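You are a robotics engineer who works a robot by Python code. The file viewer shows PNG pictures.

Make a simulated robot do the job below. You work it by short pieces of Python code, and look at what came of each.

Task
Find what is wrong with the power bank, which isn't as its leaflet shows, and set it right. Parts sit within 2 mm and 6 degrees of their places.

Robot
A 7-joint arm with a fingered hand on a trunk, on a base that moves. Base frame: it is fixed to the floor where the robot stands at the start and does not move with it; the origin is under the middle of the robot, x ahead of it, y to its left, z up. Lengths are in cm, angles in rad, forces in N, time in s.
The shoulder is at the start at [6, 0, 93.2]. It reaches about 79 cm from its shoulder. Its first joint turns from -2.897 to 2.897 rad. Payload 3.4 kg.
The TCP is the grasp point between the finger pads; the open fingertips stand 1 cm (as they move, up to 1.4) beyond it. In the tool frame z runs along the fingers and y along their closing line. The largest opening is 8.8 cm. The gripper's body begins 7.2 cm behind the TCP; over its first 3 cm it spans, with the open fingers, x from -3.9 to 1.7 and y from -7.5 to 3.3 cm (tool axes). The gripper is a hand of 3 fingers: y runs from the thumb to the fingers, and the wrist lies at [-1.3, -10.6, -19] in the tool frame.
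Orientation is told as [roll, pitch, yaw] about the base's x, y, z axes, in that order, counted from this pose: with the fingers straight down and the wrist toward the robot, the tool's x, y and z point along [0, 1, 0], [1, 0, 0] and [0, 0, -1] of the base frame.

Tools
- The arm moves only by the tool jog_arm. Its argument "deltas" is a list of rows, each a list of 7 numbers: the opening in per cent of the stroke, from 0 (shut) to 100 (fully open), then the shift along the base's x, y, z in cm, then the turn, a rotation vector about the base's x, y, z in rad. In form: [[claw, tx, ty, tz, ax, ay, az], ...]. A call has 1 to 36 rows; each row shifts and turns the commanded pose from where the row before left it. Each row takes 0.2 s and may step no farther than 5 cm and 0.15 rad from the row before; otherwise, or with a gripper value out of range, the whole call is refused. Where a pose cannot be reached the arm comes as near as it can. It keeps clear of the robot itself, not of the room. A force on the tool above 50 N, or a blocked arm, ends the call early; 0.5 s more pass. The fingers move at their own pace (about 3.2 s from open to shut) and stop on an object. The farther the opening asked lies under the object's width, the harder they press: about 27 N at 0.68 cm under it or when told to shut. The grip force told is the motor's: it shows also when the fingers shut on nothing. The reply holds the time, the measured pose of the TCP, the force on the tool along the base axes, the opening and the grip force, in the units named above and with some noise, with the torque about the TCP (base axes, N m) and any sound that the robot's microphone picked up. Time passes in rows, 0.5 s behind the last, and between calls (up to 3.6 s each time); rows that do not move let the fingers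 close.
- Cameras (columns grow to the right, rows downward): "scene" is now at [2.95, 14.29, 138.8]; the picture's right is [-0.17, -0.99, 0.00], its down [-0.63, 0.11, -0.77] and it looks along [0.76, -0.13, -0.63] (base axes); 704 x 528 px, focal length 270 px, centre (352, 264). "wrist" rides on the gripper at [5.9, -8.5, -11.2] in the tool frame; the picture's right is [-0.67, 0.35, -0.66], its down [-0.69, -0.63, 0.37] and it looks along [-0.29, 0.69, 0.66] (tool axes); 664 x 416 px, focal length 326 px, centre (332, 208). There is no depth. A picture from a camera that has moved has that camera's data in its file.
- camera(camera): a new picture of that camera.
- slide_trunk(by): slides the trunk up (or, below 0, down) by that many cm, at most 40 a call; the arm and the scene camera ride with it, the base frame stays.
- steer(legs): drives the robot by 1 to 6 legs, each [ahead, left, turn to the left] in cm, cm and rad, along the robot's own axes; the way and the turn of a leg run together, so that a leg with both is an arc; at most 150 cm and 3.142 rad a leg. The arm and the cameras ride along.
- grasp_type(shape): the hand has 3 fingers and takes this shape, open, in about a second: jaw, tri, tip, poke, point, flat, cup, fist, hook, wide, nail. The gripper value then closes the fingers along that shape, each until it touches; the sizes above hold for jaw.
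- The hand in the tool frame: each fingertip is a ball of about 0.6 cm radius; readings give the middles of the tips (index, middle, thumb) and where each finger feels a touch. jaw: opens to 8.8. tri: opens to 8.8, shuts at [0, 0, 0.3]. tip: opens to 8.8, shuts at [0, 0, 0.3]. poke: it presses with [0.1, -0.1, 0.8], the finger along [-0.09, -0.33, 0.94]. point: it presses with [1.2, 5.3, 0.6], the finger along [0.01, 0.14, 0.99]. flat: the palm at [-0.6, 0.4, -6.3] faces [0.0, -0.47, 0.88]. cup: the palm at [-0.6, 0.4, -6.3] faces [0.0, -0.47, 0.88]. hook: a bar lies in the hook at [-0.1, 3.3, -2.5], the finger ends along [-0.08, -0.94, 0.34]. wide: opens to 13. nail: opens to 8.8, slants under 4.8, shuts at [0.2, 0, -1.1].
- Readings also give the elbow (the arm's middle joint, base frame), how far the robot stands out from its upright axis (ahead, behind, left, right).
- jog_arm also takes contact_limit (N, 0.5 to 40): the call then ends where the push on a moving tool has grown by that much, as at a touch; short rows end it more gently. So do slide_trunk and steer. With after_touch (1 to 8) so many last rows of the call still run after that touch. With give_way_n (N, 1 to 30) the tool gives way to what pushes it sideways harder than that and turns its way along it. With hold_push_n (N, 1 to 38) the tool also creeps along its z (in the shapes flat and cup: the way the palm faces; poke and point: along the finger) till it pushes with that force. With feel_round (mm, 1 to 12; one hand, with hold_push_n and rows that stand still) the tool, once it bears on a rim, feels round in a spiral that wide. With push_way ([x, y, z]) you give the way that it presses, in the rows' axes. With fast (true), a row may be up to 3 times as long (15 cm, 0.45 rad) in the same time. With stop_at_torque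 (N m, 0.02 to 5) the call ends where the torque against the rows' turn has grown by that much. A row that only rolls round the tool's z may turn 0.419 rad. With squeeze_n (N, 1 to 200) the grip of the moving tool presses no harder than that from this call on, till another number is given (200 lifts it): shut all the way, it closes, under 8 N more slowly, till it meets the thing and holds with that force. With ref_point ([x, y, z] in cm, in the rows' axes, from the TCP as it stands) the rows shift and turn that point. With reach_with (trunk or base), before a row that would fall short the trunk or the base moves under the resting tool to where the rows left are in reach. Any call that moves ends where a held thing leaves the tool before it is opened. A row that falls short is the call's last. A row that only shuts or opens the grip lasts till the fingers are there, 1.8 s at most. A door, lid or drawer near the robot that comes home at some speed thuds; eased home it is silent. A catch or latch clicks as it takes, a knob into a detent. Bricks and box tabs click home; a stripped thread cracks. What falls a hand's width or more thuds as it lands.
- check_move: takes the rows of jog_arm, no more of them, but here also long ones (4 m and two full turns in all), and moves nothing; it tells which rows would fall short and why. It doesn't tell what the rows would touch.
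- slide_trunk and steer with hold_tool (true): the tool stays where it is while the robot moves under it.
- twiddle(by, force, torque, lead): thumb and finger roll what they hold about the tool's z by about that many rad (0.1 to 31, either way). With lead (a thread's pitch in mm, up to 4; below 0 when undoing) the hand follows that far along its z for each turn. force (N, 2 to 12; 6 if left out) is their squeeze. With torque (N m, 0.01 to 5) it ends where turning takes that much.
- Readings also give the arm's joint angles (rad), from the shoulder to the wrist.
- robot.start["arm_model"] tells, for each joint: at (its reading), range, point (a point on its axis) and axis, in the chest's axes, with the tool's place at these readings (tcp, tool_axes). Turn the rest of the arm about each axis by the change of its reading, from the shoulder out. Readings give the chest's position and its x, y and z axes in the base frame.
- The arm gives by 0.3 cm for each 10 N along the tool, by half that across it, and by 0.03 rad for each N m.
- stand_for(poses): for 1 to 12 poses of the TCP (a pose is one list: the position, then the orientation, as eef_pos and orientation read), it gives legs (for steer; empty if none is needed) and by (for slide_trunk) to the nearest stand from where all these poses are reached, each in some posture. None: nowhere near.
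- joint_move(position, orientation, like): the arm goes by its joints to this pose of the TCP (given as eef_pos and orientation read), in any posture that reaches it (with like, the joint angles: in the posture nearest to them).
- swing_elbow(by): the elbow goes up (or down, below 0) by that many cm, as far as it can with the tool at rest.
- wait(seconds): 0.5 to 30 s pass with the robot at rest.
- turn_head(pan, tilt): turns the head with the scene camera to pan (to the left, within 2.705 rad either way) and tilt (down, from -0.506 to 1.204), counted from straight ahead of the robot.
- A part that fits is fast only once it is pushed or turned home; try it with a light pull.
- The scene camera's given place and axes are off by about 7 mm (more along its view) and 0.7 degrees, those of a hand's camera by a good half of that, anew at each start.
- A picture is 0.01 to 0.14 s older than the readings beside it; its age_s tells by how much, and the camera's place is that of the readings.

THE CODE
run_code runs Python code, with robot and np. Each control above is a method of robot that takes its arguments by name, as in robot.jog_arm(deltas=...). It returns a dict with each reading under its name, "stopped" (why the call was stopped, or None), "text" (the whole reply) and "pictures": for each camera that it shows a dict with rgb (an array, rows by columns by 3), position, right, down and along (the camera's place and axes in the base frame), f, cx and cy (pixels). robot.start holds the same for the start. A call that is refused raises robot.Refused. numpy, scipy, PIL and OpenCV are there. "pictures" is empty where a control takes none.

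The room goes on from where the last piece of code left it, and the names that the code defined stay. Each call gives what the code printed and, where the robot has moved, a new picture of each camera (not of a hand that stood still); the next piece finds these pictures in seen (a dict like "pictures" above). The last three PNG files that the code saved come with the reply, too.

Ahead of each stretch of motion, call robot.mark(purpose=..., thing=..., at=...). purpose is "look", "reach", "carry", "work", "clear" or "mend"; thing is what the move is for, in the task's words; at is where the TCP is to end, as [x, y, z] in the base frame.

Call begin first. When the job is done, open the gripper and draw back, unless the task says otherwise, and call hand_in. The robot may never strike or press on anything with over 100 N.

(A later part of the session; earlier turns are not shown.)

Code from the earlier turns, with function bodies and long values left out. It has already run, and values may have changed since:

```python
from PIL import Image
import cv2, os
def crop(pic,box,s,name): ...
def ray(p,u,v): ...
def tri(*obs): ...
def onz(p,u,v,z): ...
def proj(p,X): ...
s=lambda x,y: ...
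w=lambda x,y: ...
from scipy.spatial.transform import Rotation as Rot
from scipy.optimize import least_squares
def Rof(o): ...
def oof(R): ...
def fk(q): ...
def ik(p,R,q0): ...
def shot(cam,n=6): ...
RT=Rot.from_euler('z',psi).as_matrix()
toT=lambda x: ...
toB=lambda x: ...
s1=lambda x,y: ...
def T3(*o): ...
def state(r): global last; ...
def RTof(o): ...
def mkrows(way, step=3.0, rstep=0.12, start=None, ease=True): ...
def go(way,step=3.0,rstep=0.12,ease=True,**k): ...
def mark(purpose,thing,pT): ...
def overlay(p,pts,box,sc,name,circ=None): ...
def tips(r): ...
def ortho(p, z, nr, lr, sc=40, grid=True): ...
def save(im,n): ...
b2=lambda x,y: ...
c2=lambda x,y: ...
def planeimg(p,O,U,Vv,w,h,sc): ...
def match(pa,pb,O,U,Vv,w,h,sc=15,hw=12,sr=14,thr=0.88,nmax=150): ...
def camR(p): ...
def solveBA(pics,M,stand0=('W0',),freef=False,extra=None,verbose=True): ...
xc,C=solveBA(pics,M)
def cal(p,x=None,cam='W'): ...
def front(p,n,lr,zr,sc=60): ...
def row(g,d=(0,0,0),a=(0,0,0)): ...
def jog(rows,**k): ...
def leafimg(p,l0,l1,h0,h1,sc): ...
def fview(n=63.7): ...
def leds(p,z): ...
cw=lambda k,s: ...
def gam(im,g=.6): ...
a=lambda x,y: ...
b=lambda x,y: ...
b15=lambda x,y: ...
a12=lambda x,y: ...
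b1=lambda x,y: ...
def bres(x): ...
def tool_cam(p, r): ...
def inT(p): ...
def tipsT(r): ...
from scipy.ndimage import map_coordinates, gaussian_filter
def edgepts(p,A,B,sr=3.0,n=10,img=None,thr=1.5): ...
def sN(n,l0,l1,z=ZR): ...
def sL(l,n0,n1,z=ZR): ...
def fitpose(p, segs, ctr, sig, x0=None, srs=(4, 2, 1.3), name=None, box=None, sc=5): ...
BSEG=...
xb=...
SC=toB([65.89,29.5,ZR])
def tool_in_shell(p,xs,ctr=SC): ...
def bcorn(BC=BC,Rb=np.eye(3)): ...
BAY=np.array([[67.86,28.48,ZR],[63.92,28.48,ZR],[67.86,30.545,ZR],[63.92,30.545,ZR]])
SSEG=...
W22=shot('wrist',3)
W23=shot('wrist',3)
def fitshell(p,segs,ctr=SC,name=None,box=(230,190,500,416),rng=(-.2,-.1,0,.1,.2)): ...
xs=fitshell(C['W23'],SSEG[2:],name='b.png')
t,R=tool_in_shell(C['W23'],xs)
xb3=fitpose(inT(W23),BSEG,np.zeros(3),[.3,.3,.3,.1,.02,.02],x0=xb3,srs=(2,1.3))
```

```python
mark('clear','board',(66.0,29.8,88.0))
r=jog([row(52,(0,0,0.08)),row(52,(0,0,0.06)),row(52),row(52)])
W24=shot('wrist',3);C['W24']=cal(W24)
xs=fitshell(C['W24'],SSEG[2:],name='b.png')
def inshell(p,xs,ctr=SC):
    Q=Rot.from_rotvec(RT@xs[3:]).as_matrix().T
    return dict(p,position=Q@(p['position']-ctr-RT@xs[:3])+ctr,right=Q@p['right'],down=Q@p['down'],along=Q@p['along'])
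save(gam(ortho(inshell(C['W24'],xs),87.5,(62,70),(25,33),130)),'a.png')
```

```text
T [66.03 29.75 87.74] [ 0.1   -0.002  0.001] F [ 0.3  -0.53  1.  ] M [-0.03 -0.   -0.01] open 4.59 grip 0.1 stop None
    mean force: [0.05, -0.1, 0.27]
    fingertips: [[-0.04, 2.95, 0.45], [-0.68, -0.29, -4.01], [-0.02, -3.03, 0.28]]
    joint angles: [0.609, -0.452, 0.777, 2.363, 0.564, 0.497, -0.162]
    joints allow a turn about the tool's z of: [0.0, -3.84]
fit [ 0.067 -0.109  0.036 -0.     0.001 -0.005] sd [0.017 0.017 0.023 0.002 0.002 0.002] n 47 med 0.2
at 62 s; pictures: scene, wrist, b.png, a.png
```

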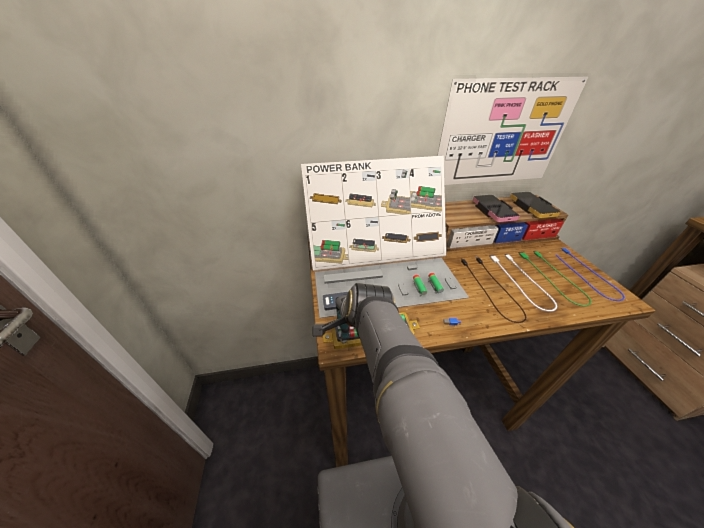

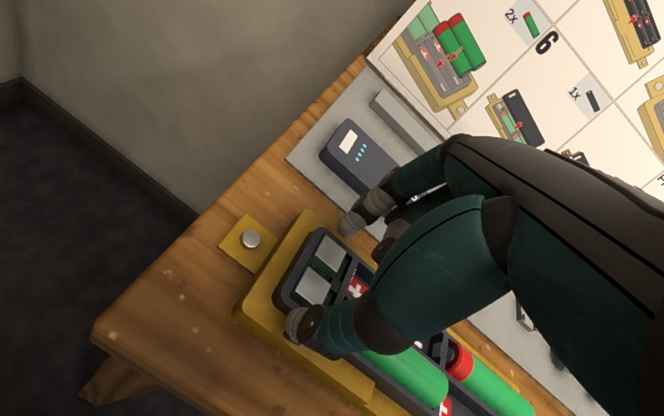

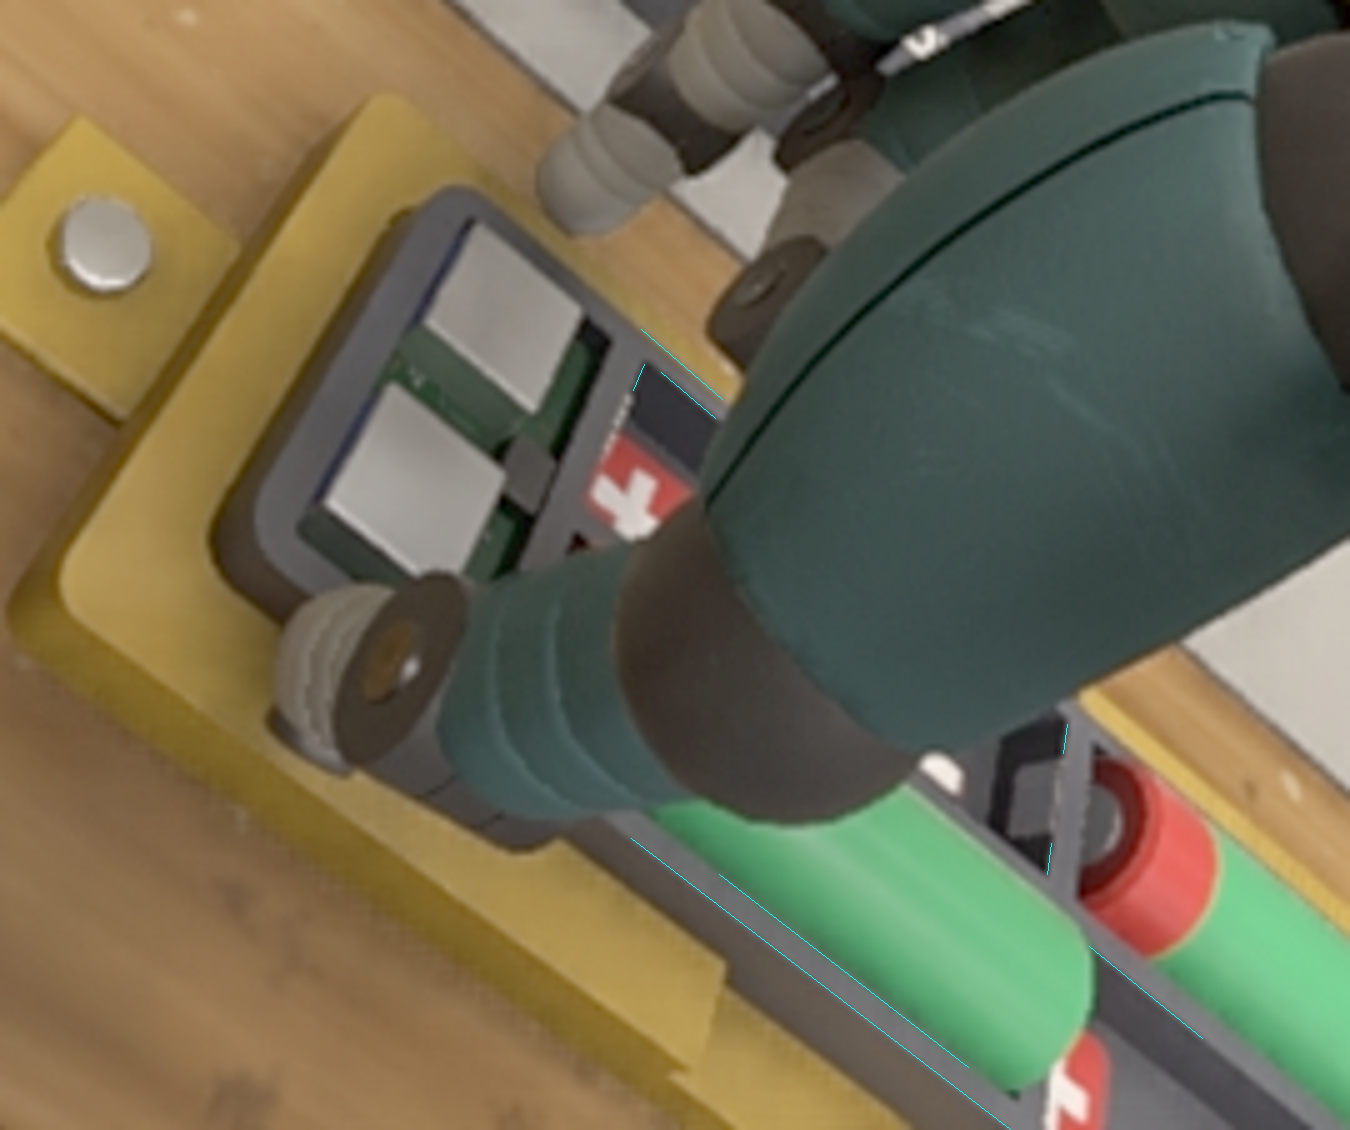

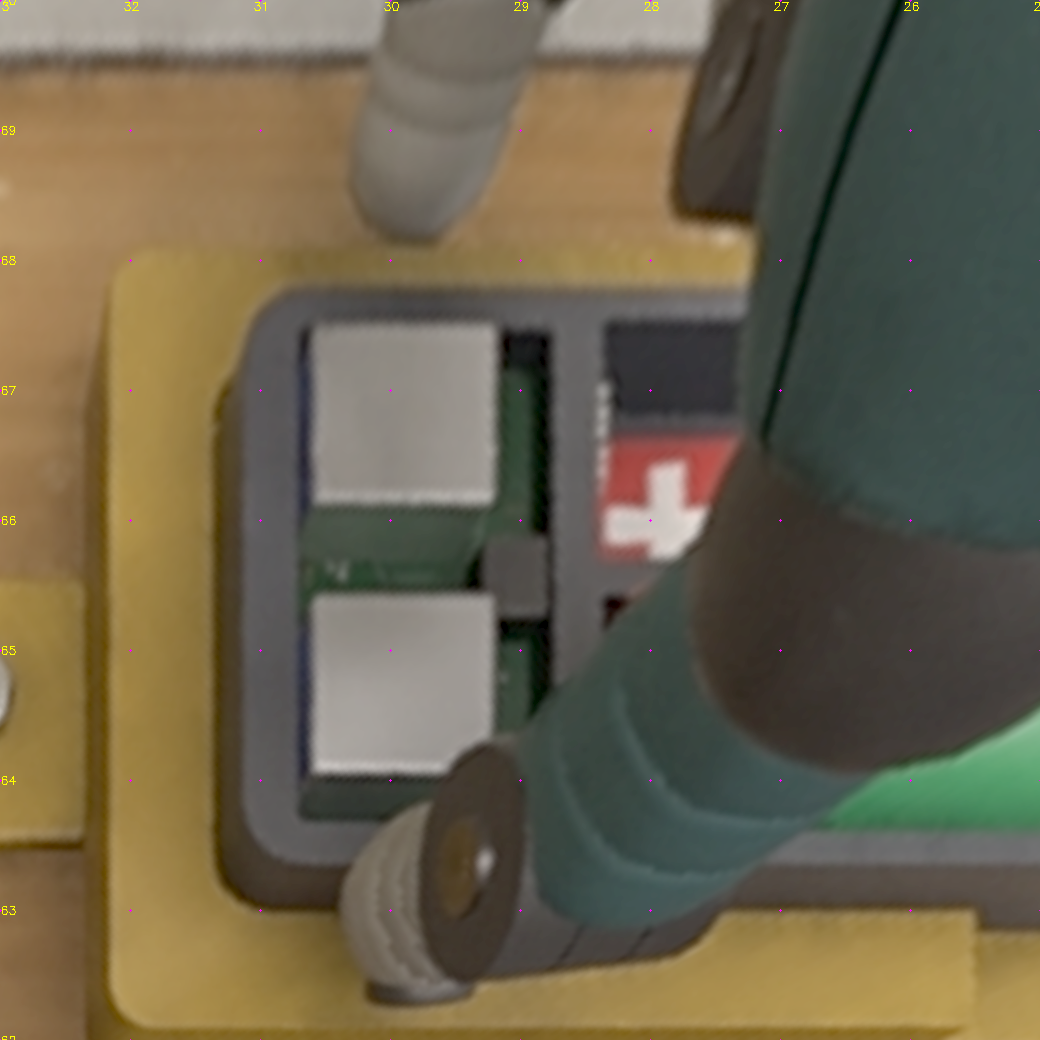

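```python
mark('work','board',(65.95,29.7,88.2))
r=jog([row(52,(0,0,0.6),(-0.04,0,0)),row(10,(0,-0.05,0.5),(-0.06,0,0)),row(10),row(10)])
r=jog([row(10,(0,0,-0.3))]*2+[row(10,(0,0,-0.15))]*5,contact_limit=10)
W25=shot('wrist',3);C['W25']=cal(W25)
crop(gam(W25['rgb'],.7),(230,190,500,416),5,'a.png')
```

```text
T [65.98 29.79 88.92] [-0.002  0.    -0.001] F [ 0.13 -0.06  0.5 ] M [-0.01  0.02 -0.01] open 0.88 grip 0.0 stop None
    mean force: [0.01, 0.15, 0.33]
    fingertips: [[0.2, 0.72, 0.37], [-0.85, -0.31, -4.04], [-0.03, -1.03, 0.14]]
    joint angles: [0.609, -0.473, 0.822, 2.314, 0.356, 0.541, 0.016]
    joints allow a turn about the tool's z of: [0.0, -3.665]
T [65.87 29.77 88.26] [-0.001  0.    -0.001] F [-0.76  0.05  0.5 ] M [ 0.02 -0.   -0.02] open 0.96 grip 0.0 stop stopped in row 7: the force on the tool changed by as much as was asked; the commanded pose now lies on the row's line, as far along as the tool got
    fingertips: [[0.02, 1.04, 0.36], [-0.64, -0.33, -3.92], [0.03, -1.18, 0.29]]
    touch: [[0.24, 1.2, 0.95], -, -]
    joint angles: [0.611, -0.464, 0.831, 2.327, 0.354, 0.52, 0.023]
    joints allow a turn about the tool's z of: [0.0, -3.84]
    stopped in row 7: the force on the tool changed by as much as was asked; the commanded pose now lies on the row's line, as far along as the tool got
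at 66 s; pictures: scene, wrist, a.png
```

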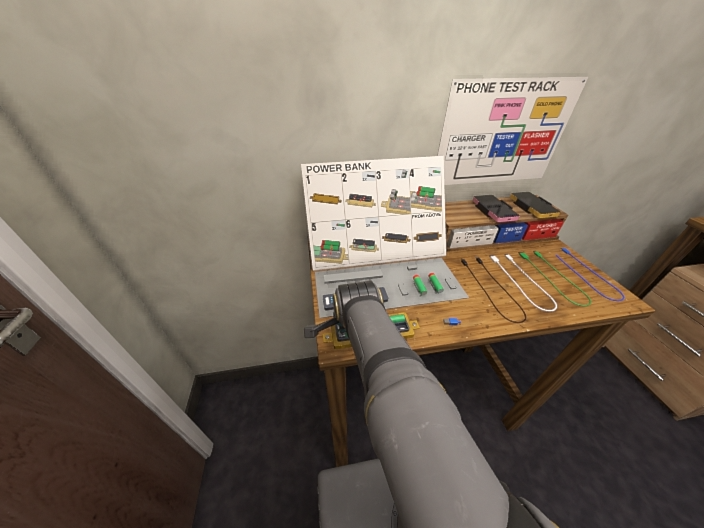

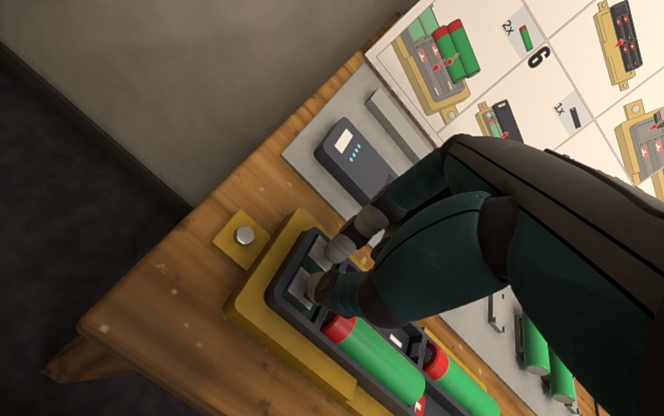

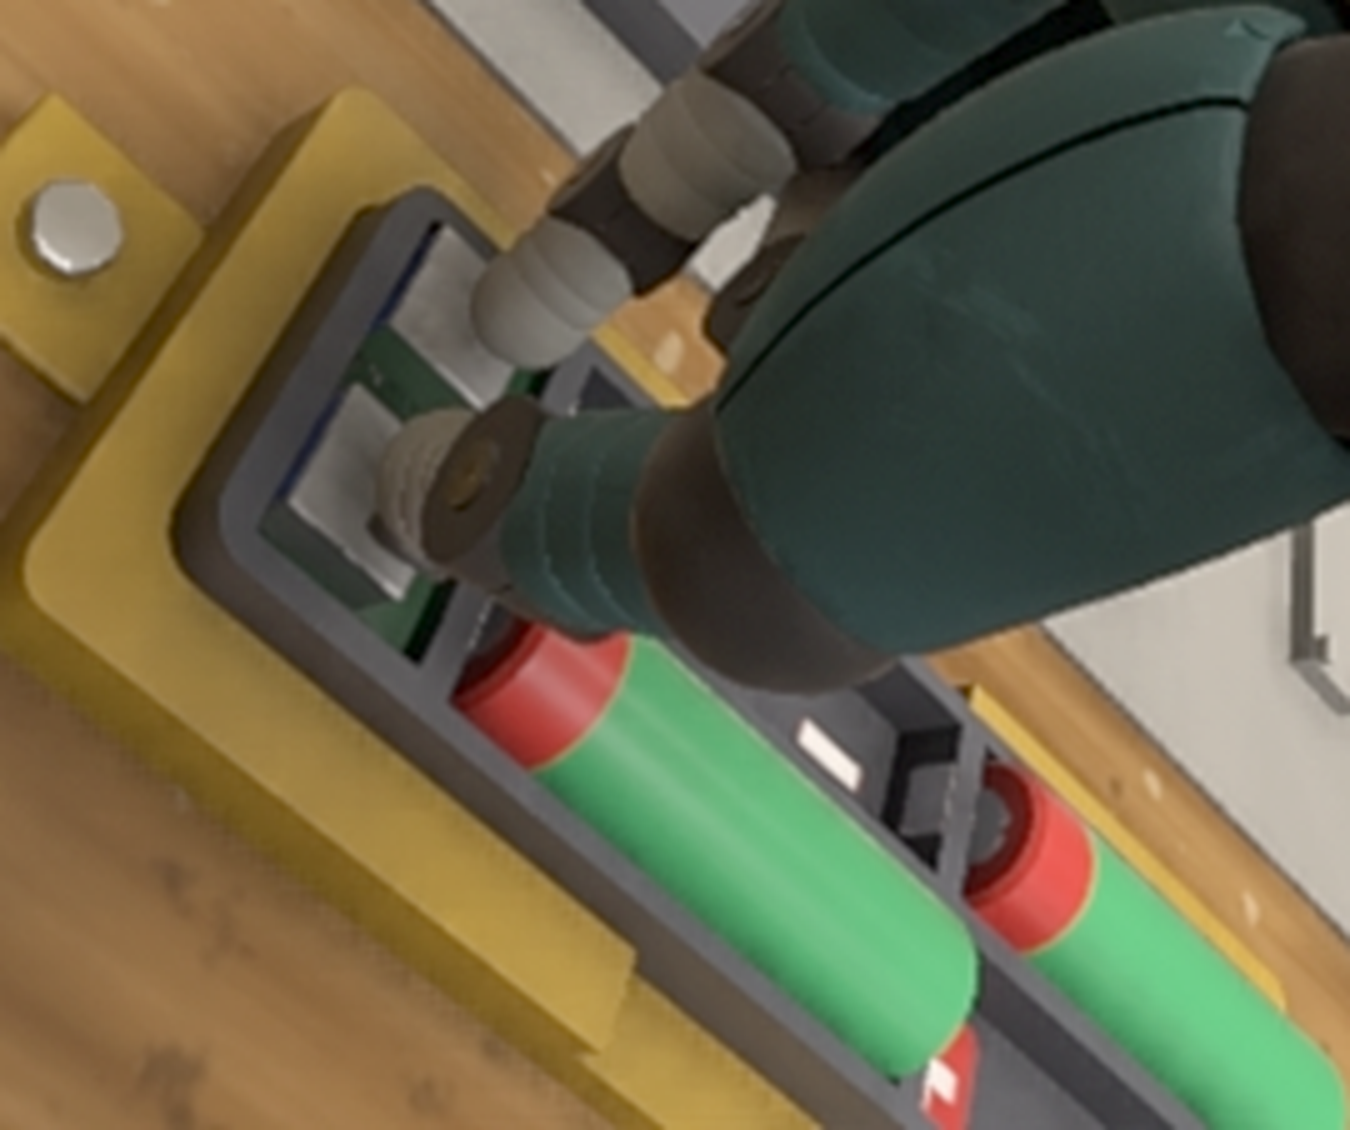

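```python
def cellpts(p,x,r_,parts):
    # x: middle of the red/green ring (T), yaw and rise of the axis toward the red end
    c=toB(x[:3]);a=toB([np.cos(x[3])*np.cos(x[4]),np.sin(x[3])*np.cos(x[4]),np.sin(x[4])])
    v=p['position']-c;v=v-a*(v@a);D=np.linalg.norm(v);v/=D;w=np.cross(a,v);al=np.arccos(r_/D);X=[];Tn=[]
    for kind,*q in parts:
        if kind=='side':
            for s_ in np.arange(q[1],q[2],0.2): X.append(c+a*s_+r_*(np.cos(al)*v+q[0]*np.sin(al)*w));Tn.append(a)
        else:
            for b_ in np.linspace(q[1],q[2],12): X.append(c+a*q[0]+r_*(np.cos(b_)*v+np.sin(b_)*w));Tn.append(-np.sin(b_)*v+np.cos(b_)*w)
    return np.array(X),np.array(Tn)
def fitcell(views,x0,r_=0.91,sig=(.3,.3,.3,.05,.05),rs=1e-4,srs=(6,3,1.5),name=None,box=(0,80,480,416),sc=3):
    x=np.r_[x0,r_].astype(float);xp=x.copy();sig=np.r_[sig,rs];Is=[gam(p['rgb'],.6).astype(float) for p,_ in views]
    for sr in srs:
        E=[]
        for (p,parts),I in zip(views,Is):
            X,Tn=cellpts(p,x,x[5],parts);e=[]
            for i,(Xi,Ti) in enumerate(zip(X,Tn)):
                o=edgepts(p,Xi,Xi+Ti*.001,sr,2,I)
                if o: e.append((i,o[0][1],o[0][2]))
            E.append([np.array(k) for k in zip(*e)])
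        def raw(x): return np.concatenate([((proj(p,cellpts(p,x,x[5],parts)[0][i])-U)*N).sum(1) for (p,parts),(i,U,N) in zip(views,E)])
        def f(x):
            e=raw(x)/(0.3*max(1,sr/1.5));return np.r_[np.sign(e)*np.sqrt(3*np.log1p(e*e/3)),(x-xp)/sig]
        s_=least_squares(f,x,x_scale=sig);x=s_.x
    print('cell',x.round(3),'sd',np.sqrt(np.diag(np.linalg.inv(s_.jac.T@s_.jac))).round(3),'n',len(raw(x)),'med',np.median(abs(raw(x))).round(2))
    if name:
        p,parts=views[0];im=np.array(Image.fromarray(Is[0].astype(np.uint8)).crop(box).resize(((box[2]-box[0])*sc,(box[3]-box[1])*sc),Image.BICUBIC))
        for u in proj(p,cellpts(p,x,x[5],parts+[('ring',1.0,-3,3),('ring',-5.4,-3,3)])[0]): cv2.circle(im,tuple(((u-box[:2])*sc).round().astype(int).tolist()),2,(0,0,255),-1)
        save(im,name)
    return x
xseat=fitcell([(C['W11'],[('side',1,-4,.8),('side',-1,-1,.8),('ring',0,-1.2,1.2)])],[64.78,27.0,86.97,np.pi/2,0],sig=(.2,.2,.03,.01,.002),rs=.05,srs=(2,1.3),name='a.png',box=(40,270,300,416),sc=5)
prt=[('side',1,-5,.8),('side',-1,-5,.8),('ring',0,-1.2,1.2)]
print(toT(onz(C['W16'],198,240,87.3)),toT(onz(C['W16'],173,351,87.4)))
save(np.hstack([ortho(C[k],86.65,(73,84),(0,9),70) for k in('W16','W1')]),'b.png')
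```

```text
cell [64.77  27.038 86.97   1.566  0.     0.928] sd [0.004 0.005 0.03  0.002 0.002 0.003] n 36 med 0.07
[79.94  6.3  87.3 ] [79.92  1.88 87.4 ]
at 66 s; pictures: a.png, b.png
```

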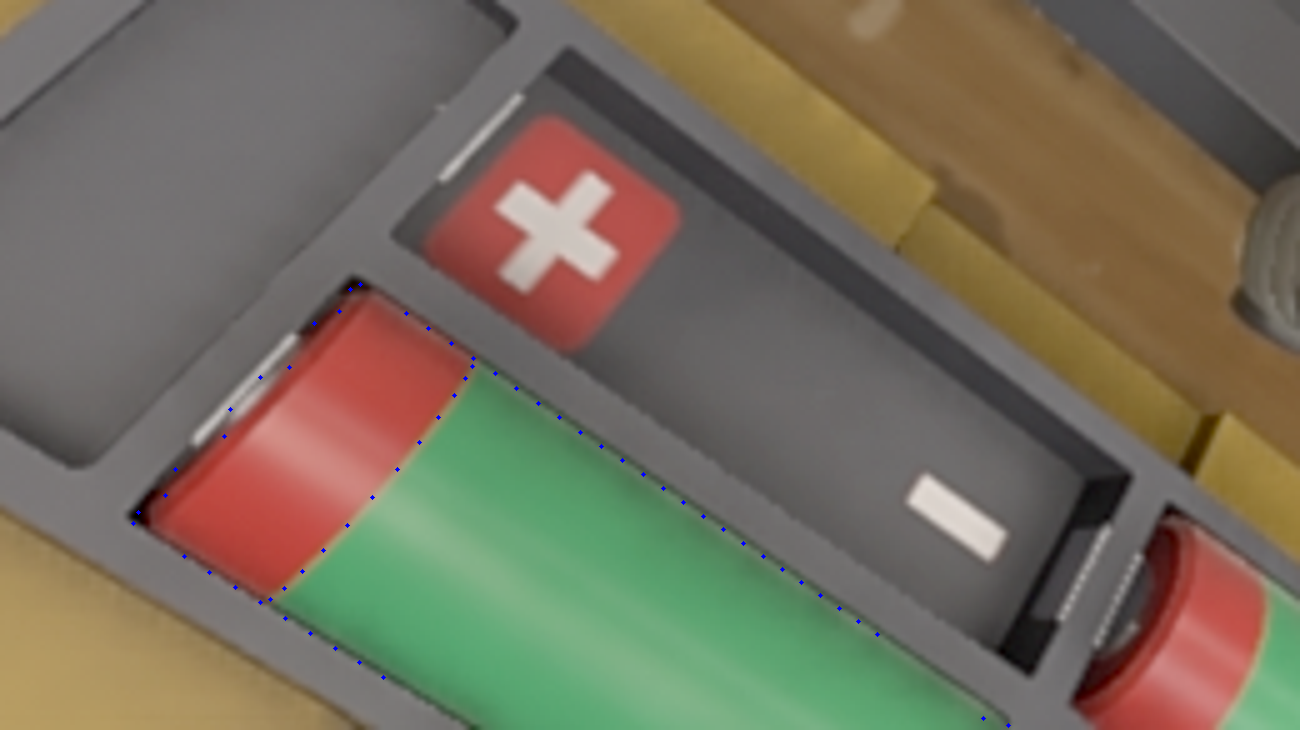

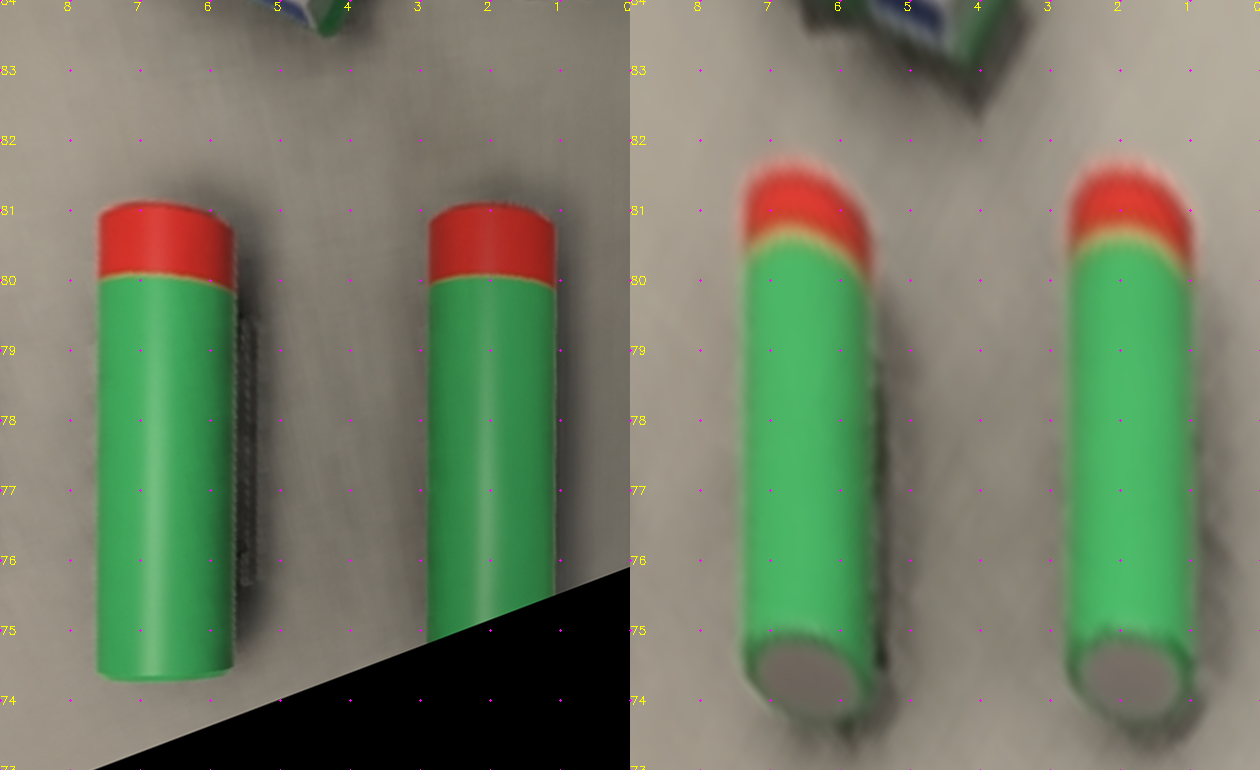

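```python
x1=fitcell([(C[k],prt) for k in('W16','W17','W19','W1')],[79.9,6.55,86.8,0,0],rs=.03,sig=(.3,.3,.3,.05,.005),name='a.png',box=(0,150,260,400),sc=5)
prt2=[('side',1,-3,.8),('side',-1,-3,.8),('ring',0,-1.2,1.2)]
x2=fitcell([(C[k],prt2) for k in('W16','W17','W19','W1')],[79.9,1.95,86.8,0,0],rs=.03,sig=(.3,.3,.3,.05,.005))
g1=np.array([x1[0]-2.2+0.1,x1[1],x1[2]+0.55])
way=[((66.5,28.5,92),(0,0,-0.1),45),((75,11,92.5),(0,0.2,-1.3),45),(g1+[0,-0.6,2.6],(0,0.25,-np.pi/2),40),(g1,(0,0.25,-np.pi/2),40)]
print(robot.check_move(deltas=mkrows(way))['text'])
```

```text
cell [80.041  6.642 86.526 -0.001 -0.005  0.925] sd [0.006 0.008 0.016 0.002 0.004 0.002] n 235 med 0.37
cell [80.069  1.967 86.425 -0.003 -0.007  0.925] sd [0.009 0.003 0.025 0.001 0.004 0.002] n 183 med 0.27
every row is in reach
fingertips at the last pose, as now bent (base frame): [[75.3, -21.1, 86.6], [74.7, -20.6, 90.9], [76.0, -19.1, 87.1]]
at 66 s; pictures: scene, wrist, a.png
```

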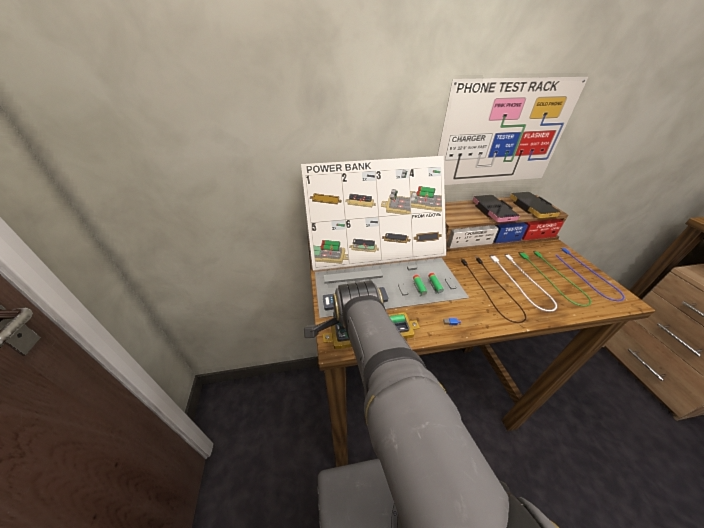

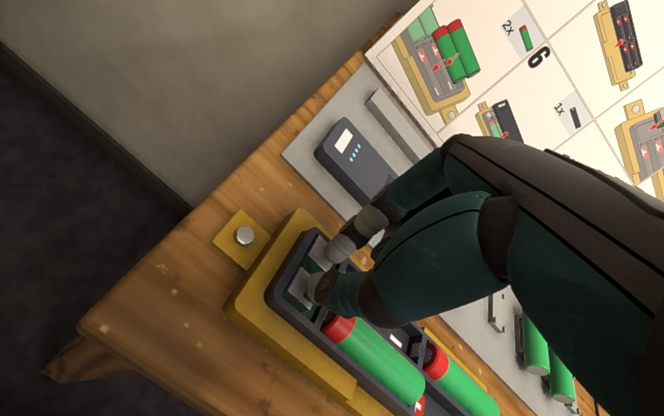

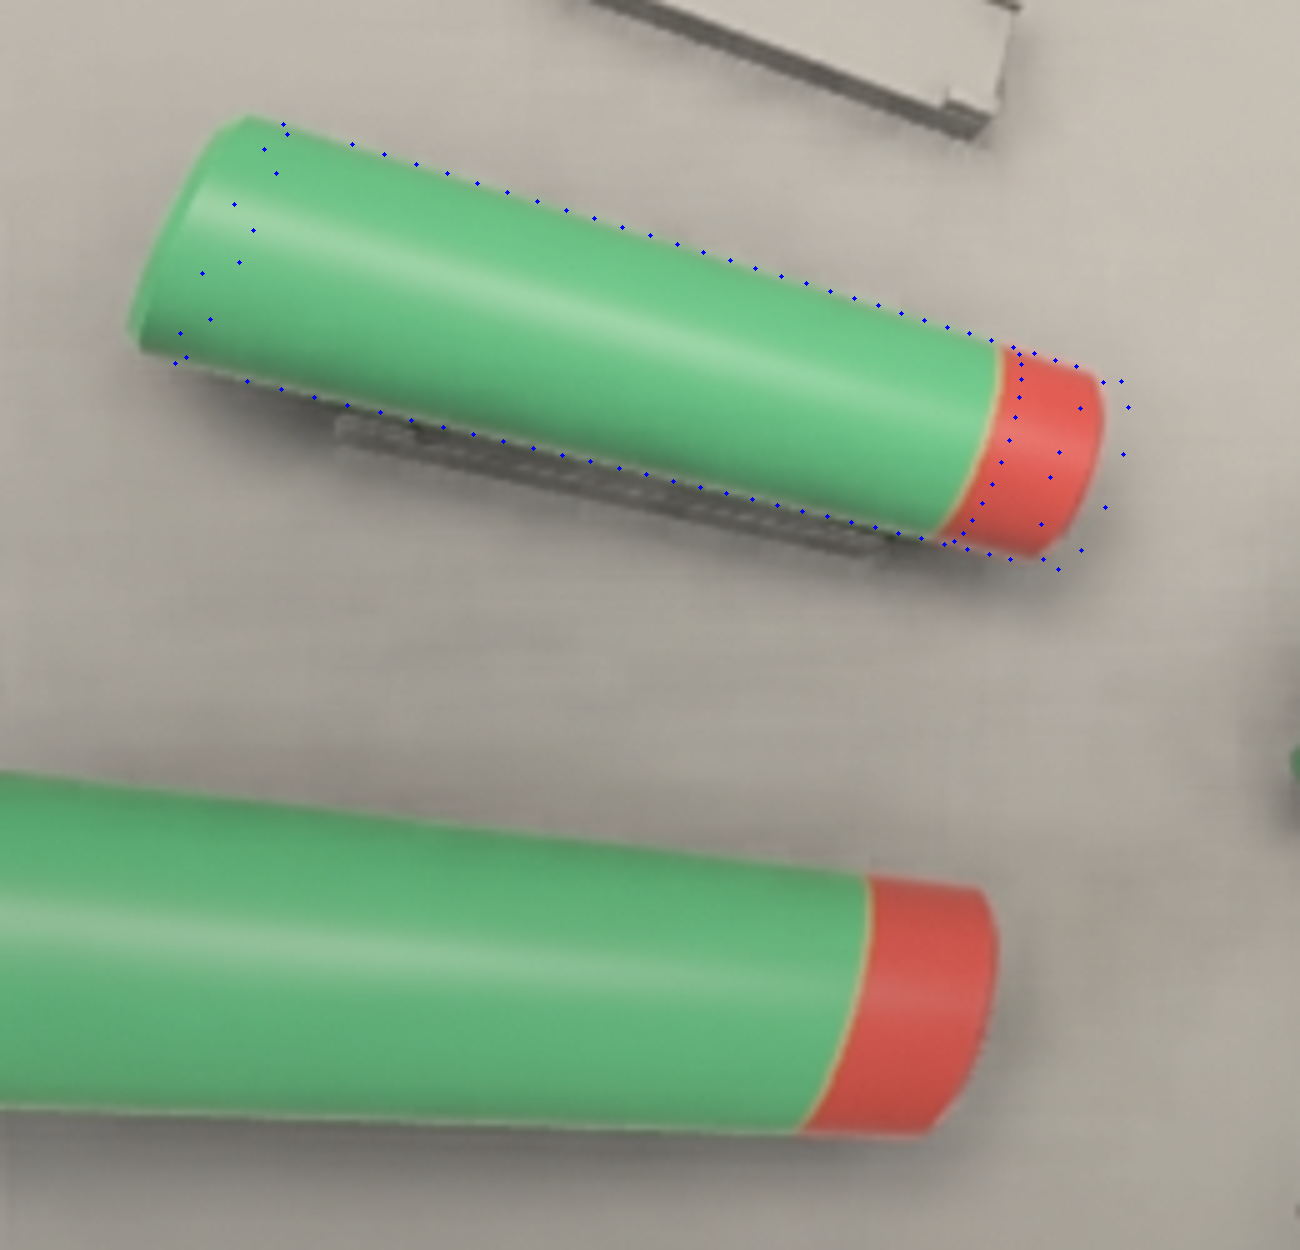

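```python
mark('reach','cell',(77.85,6.5,87.1))
r=go([((66.0,29.5,90.3),(0,0,0),60),((68,25,92),(0,0.05,-0.35),80),((76,10,92),(0,0.22,-1.35),90),((77.85,6.1,90.3),(0,0.25,-np.pi/2),90)],step=3.0)
r=robot.grasp_type(shape='jaw');state(r)
W26=shot('wrist',3);C['W26']=cal(W26)
prt3=[('side',1,-2.5,.8),('side',-1,-2.5,.8),('ring',0,-1.2,1.2)]
x1b=fitcell([(C['W26'],prt3)],[80,6.63,86.55,0,0],r_=.92,sig=(.3,.3,.05,.05,.005),name='a.png',box=(200,150,460,410),sc=4)
```

```text
T [77.87  6.09 90.24] [-0.004  0.249 -1.569] F [-0.55  0.34 -0.3 ] M [-0.01  0.03 -0.02] open 7.81 grip 0.0 stop None
    fingertips: [[-0.04, 4.46, 0.24], [-0.64, -0.33, -3.92], [-0.01, -4.61, 0.19]]
    joint angles: [2.566, -0.738, 1.941, 1.342, 0.335, 1.299, 1.058]
    joints allow a turn about the tool's z of: [0.524, -2.094]
T [77.87  6.09 90.26] [-0.003  0.249 -1.568] F [ 0.61 -0.52 -0.5 ] M [ 0.07  0.01 -0.04] open 7.82 grip 0.0 stop None
    fingertips: [[0.51, 5.03, 0.18], [-0.93, 4.33, 0.46], [-0.04, -5.03, 0.12]]
    joint angles: [2.564, -0.737, 1.941, 1.342, 0.335, 1.297, 1.058]
cell [79.683  6.596 86.594 -0.004 -0.001  0.92 ] sd [0.012 0.012 0.035 0.003 0.005 0.   ] n 45 med 0.1
at 70 s; pictures: scene, wrist, a.png
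```

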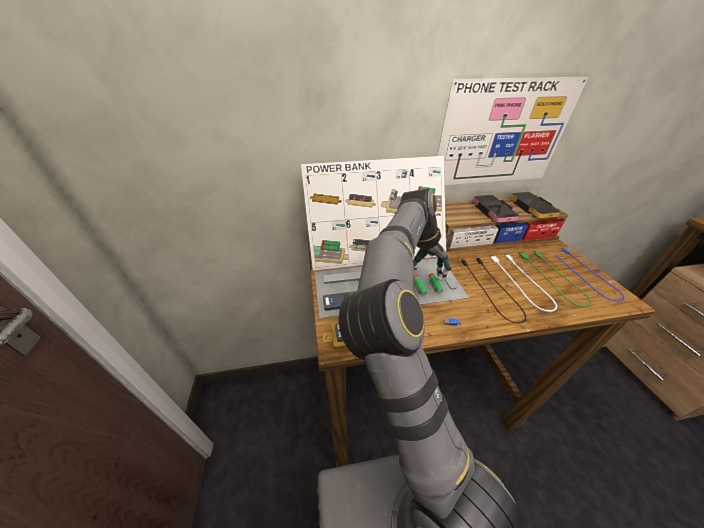

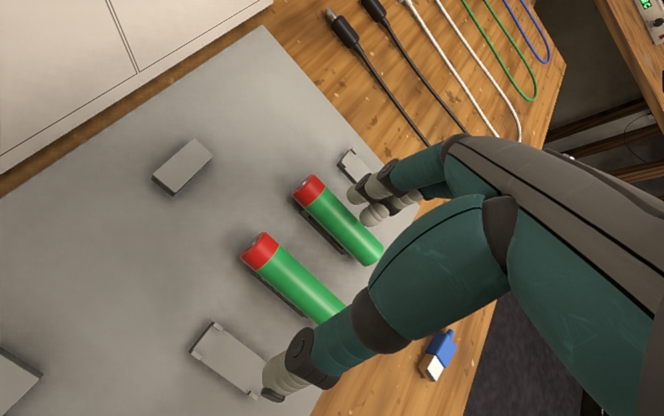

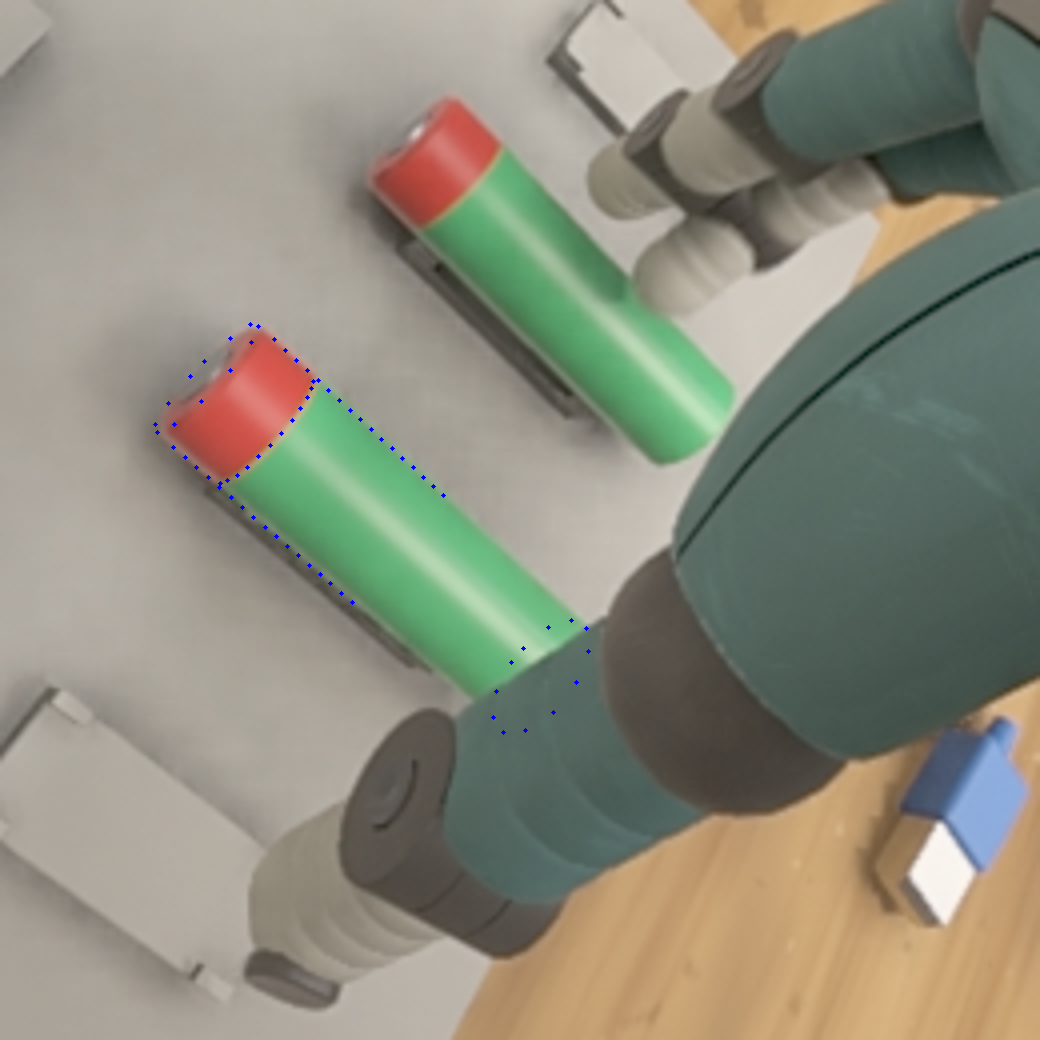

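```python
d=np.array([77.65,6.39,87.08])-np.array([77.86,6.09,90.27])
rows=[row(36,d*k) for k in[.01,.01,.015,.02,.025,.03,.04,.06,.1,.15,.17,.15,.11,.07,.04]]
r=jog(rows,contact_limit=4)
W27=shot('wrist',3)
prt4=[('side',1,-1.3,.8),('side',-1,-1.3,.8),('ring',0,-1.2,1.2)]
xh=fitcell([(inT(W27),prt3)],[-0.08,2.05,-0.5,np.pi/2,0],r_=.92,sig=(.3,.3,.1,.05,.01),name='a.png',box=(230,170,430,370),sc=5)
```

```text
T [77.93  6.25 88.16] [-0.006  0.248 -1.57 ] F [-1.21  1.59  0.5 ] M [ 0.    0.   -0.06] open 3.22 grip 0.0 stop stopped in row 14: the force on the tool changed by as much as was asked; the commanded pose now lies on the row's line, as far along as the tool got
    fingertips: [[0.55, 2.2, 0.26], [-0.91, 2.06, 0.28], [-0.01, -2.19, 0.11]]
    touch: [-, [-0.98, 3.82, -0.15], -]
    joint angles: [2.543, -0.759, 1.944, 1.398, 0.353, 1.243, 1.063]
    joints allow a turn about the tool's z of: [0.698, -2.094]
    stopped in row 14: the force on the tool changed by as much as was asked; the commanded pose now lies on the row's line, as far along as the tool got
cell [-0.299  2.097 -0.389  1.631  0.001  0.92 ] sd [0.036 0.023 0.052 0.008 0.01  0.   ] n 35 med 0.62
at 75 s; pictures: scene, wrist, a.png
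```

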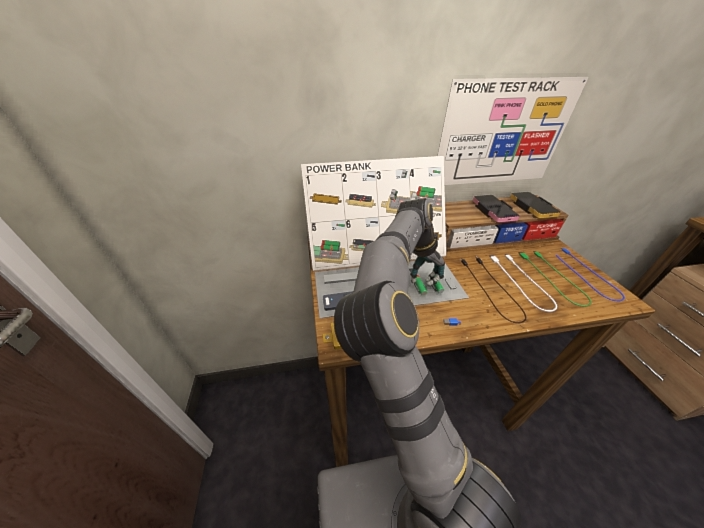

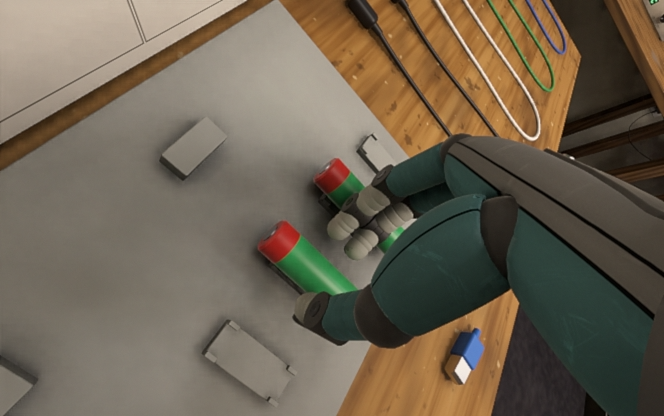

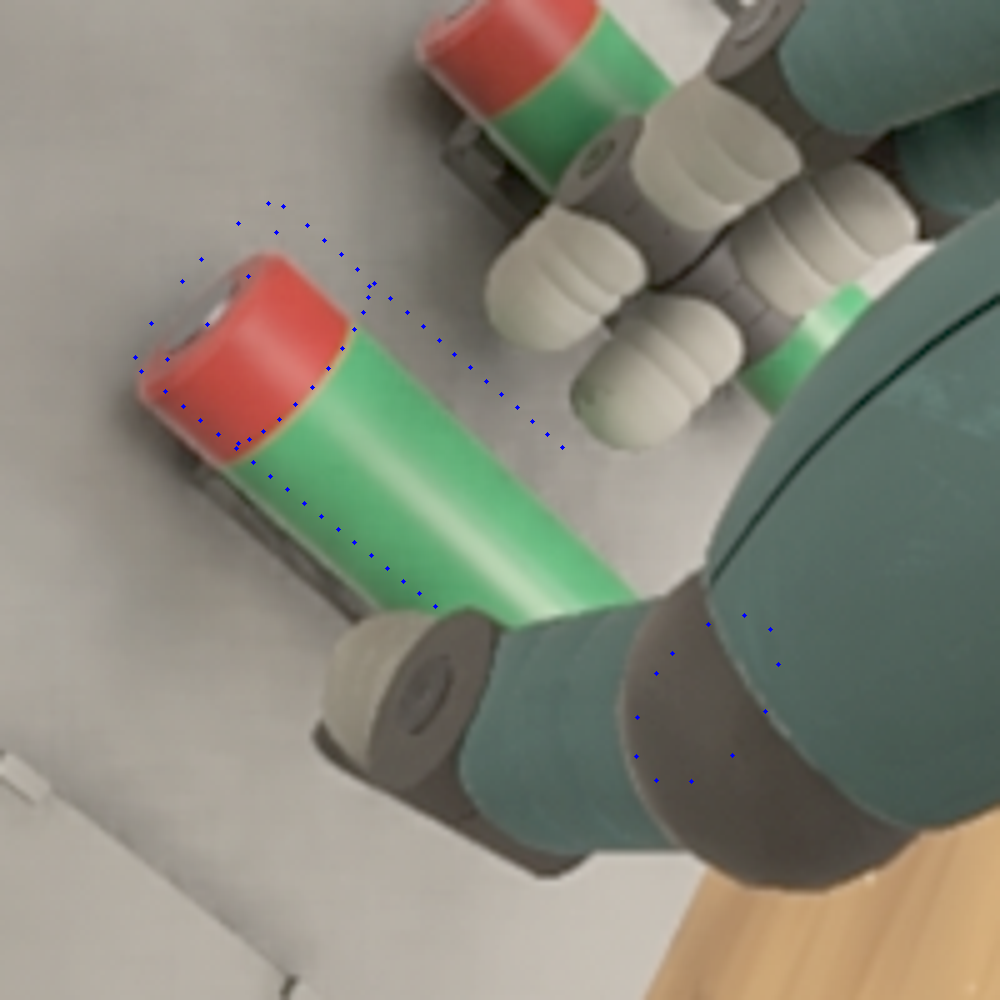

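```python
x2a=fitcell([(C['W26'],prt4)],[79.68,1.95,86.57,0,0],r_=.92,sig=(.3,.3,.03,.05,.005))
prt5=[('side',1,-.5,.8),('side',-1,-.5,.8),('ring',0,-1.2,1.2)]
x2b=fitcell([(cal(W27),prt5)],x2a[:5],r_=.92,sig=(.3,.3,.03,.05,.005))
x1c=fitcell([(cal(W27),prt4)],x1b[:5],r_=.92,sig=(.3,.3,.03,.05,.005))
mark('mend','cell',(77.65,1.72,87.1))
o=(0,0.25,-np.pi/2)
r=go([((77.85,6.2,89.8),o,36),((77.7,1.9,89.8),o,36),((77.65,1.65,88.8),o,36)],step=1.3)
W28=shot('wrist',3)
x2c=fitcell([(cal(W28),prt3)],x2a[:5],r_=.92,sig=(.3,.3,.03,.05,.005),name='a.png',box=(230,170,430,370),sc=5)
```

```text
cell [79.684  1.954 86.596 -0.001 -0.     0.92 ] sd [0.01  0.017 0.028 0.007 0.005 0.   ] n 34 med 0.09
cell [79.52   1.884 86.621 -0.006  0.     0.92 ] sd [0.012 0.021 0.028 0.01  0.005 0.   ] n 26 med 0.16
cell [79.582  6.648 86.605 -0.    -0.001  0.92 ] sd [0.01  0.01  0.026 0.005 0.005 0.   ] n 34 med 0.1
T [77.53  1.66 88.77] [ 0.005  0.249 -1.576] F [-0.3  -0.64  0.3 ] M [0.01 0.01 0.  ] open 3.25 grip 0.0 stop None
    fingertips: [[0.55, 2.2, 0.26], [-0.95, 2.18, 0.27], [-0.01, -2.19, 0.11]]
    joint angles: [2.672, -0.773, 1.95, 1.346, 0.386, 1.236, 0.974]
    joints allow a turn about the tool's z of: [0.524, -1.745]
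cell [79.652  2.052 86.558 -0.002 -0.     0.92 ] sd [0.009 0.009 0.025 0.003 0.005 0.   ] n 44 med 0.08
at 77 s; pictures: scene, wrist, a.png
```

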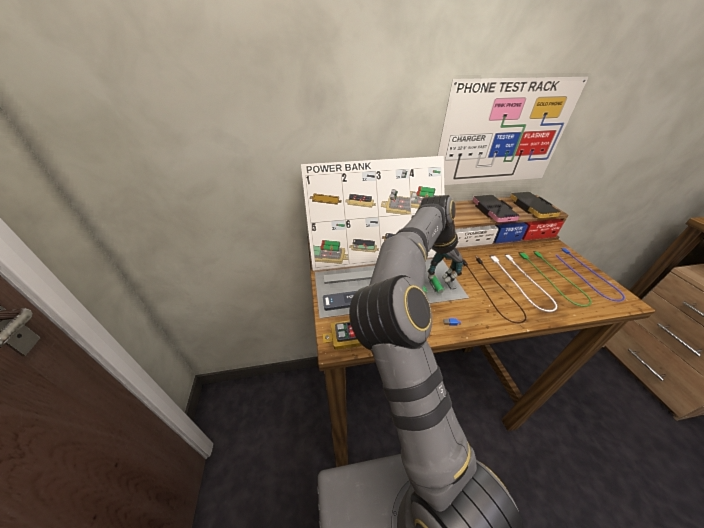

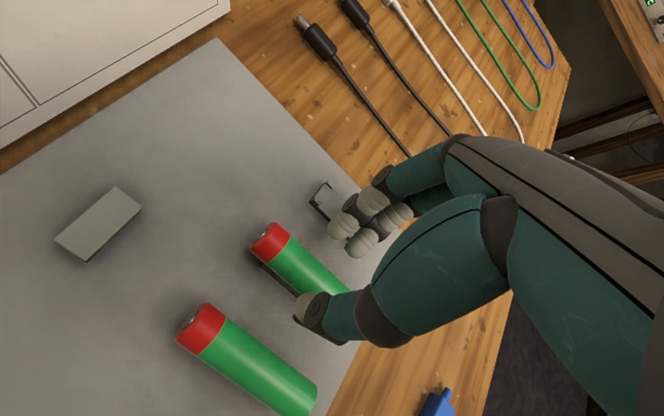

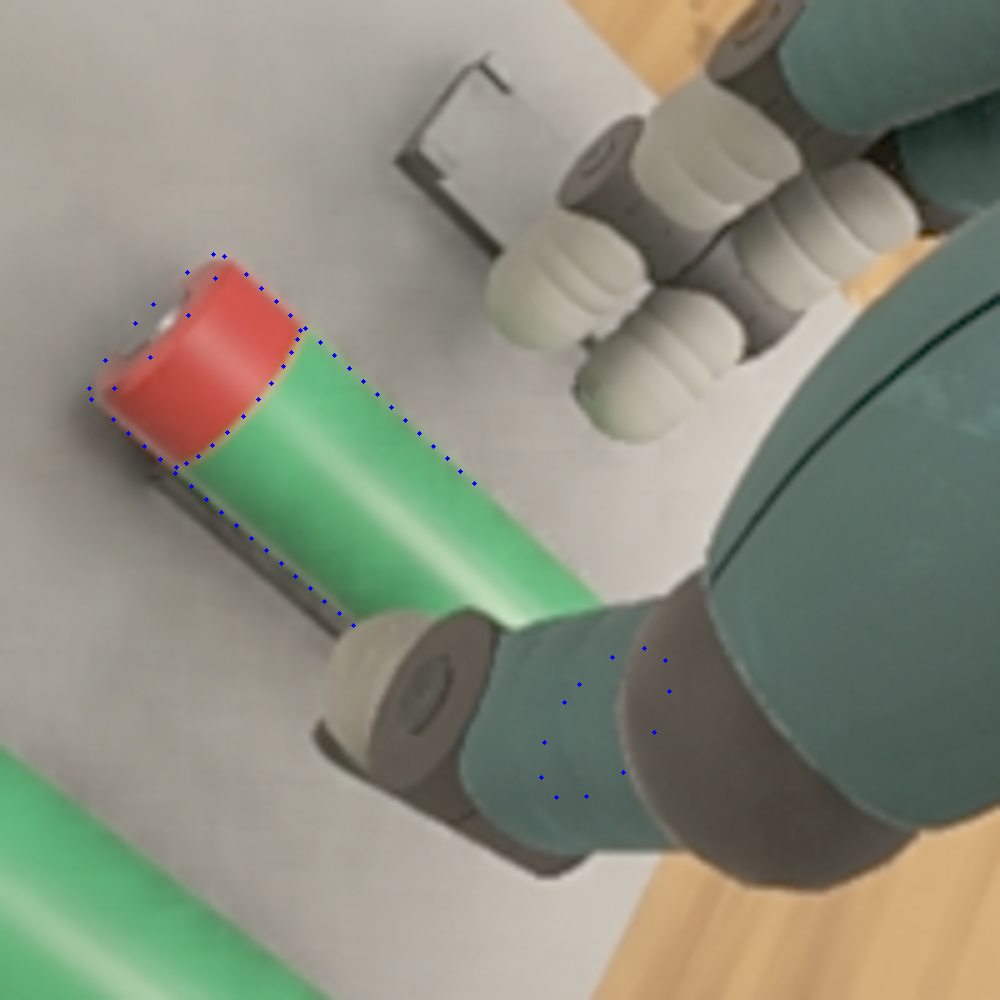

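```python
mark('reach','cell',(77.55,1.82,87.07))
d=np.array([0.0,0.17,-1.72])
r=jog([row(36,d*k) for k in(.25,.3,.25,.13,.07)],contact_limit=4)
W29=shot('wrist',3)
xh=fitcell([(inT(W29),prt3)],[-0.08,2.1,-0.5,np.pi/2,0],r_=.92,sig=(.3,.3,.1,.05,.01))
if not r['stopped'] and abs(xh[0]+.08)<.25 and abs(xh[2]+.5)<.15:
    r=jog([row(0)]*3,squeeze_n=6)
    W29=shot('wrist',3)
    xh=fitcell([(inT(W29),prt3)],xh[:5],r_=.92,sig=(.3,.3,.1,.05,.01),name='a.png',box=(230,170,430,370),sc=5)
```

```text
T [77.48  1.88 87.01] [ 0.005  0.247 -1.576] F [ 0.65 -0.62 -0.5 ] M [ 0.02  0.01 -0.04] open 3.25 grip 0.0 stop None
    fingertips: [[0.55, 2.2, 0.26], [-0.95, 2.18, 0.27], [-0.01, -2.19, 0.11]]
    joint angles: [2.655, -0.787, 1.955, 1.396, 0.398, 1.187, 0.977]
    joints allow a turn about the tool's z of: [0.524, -1.745]
cell [-0.106  2.037 -0.325  1.584 -0.007  0.92 ] sd [0.025 0.017 0.034 0.007 0.009 0.   ] n 46 med 0.2
at 79 s; pictures: scene, wrist
```

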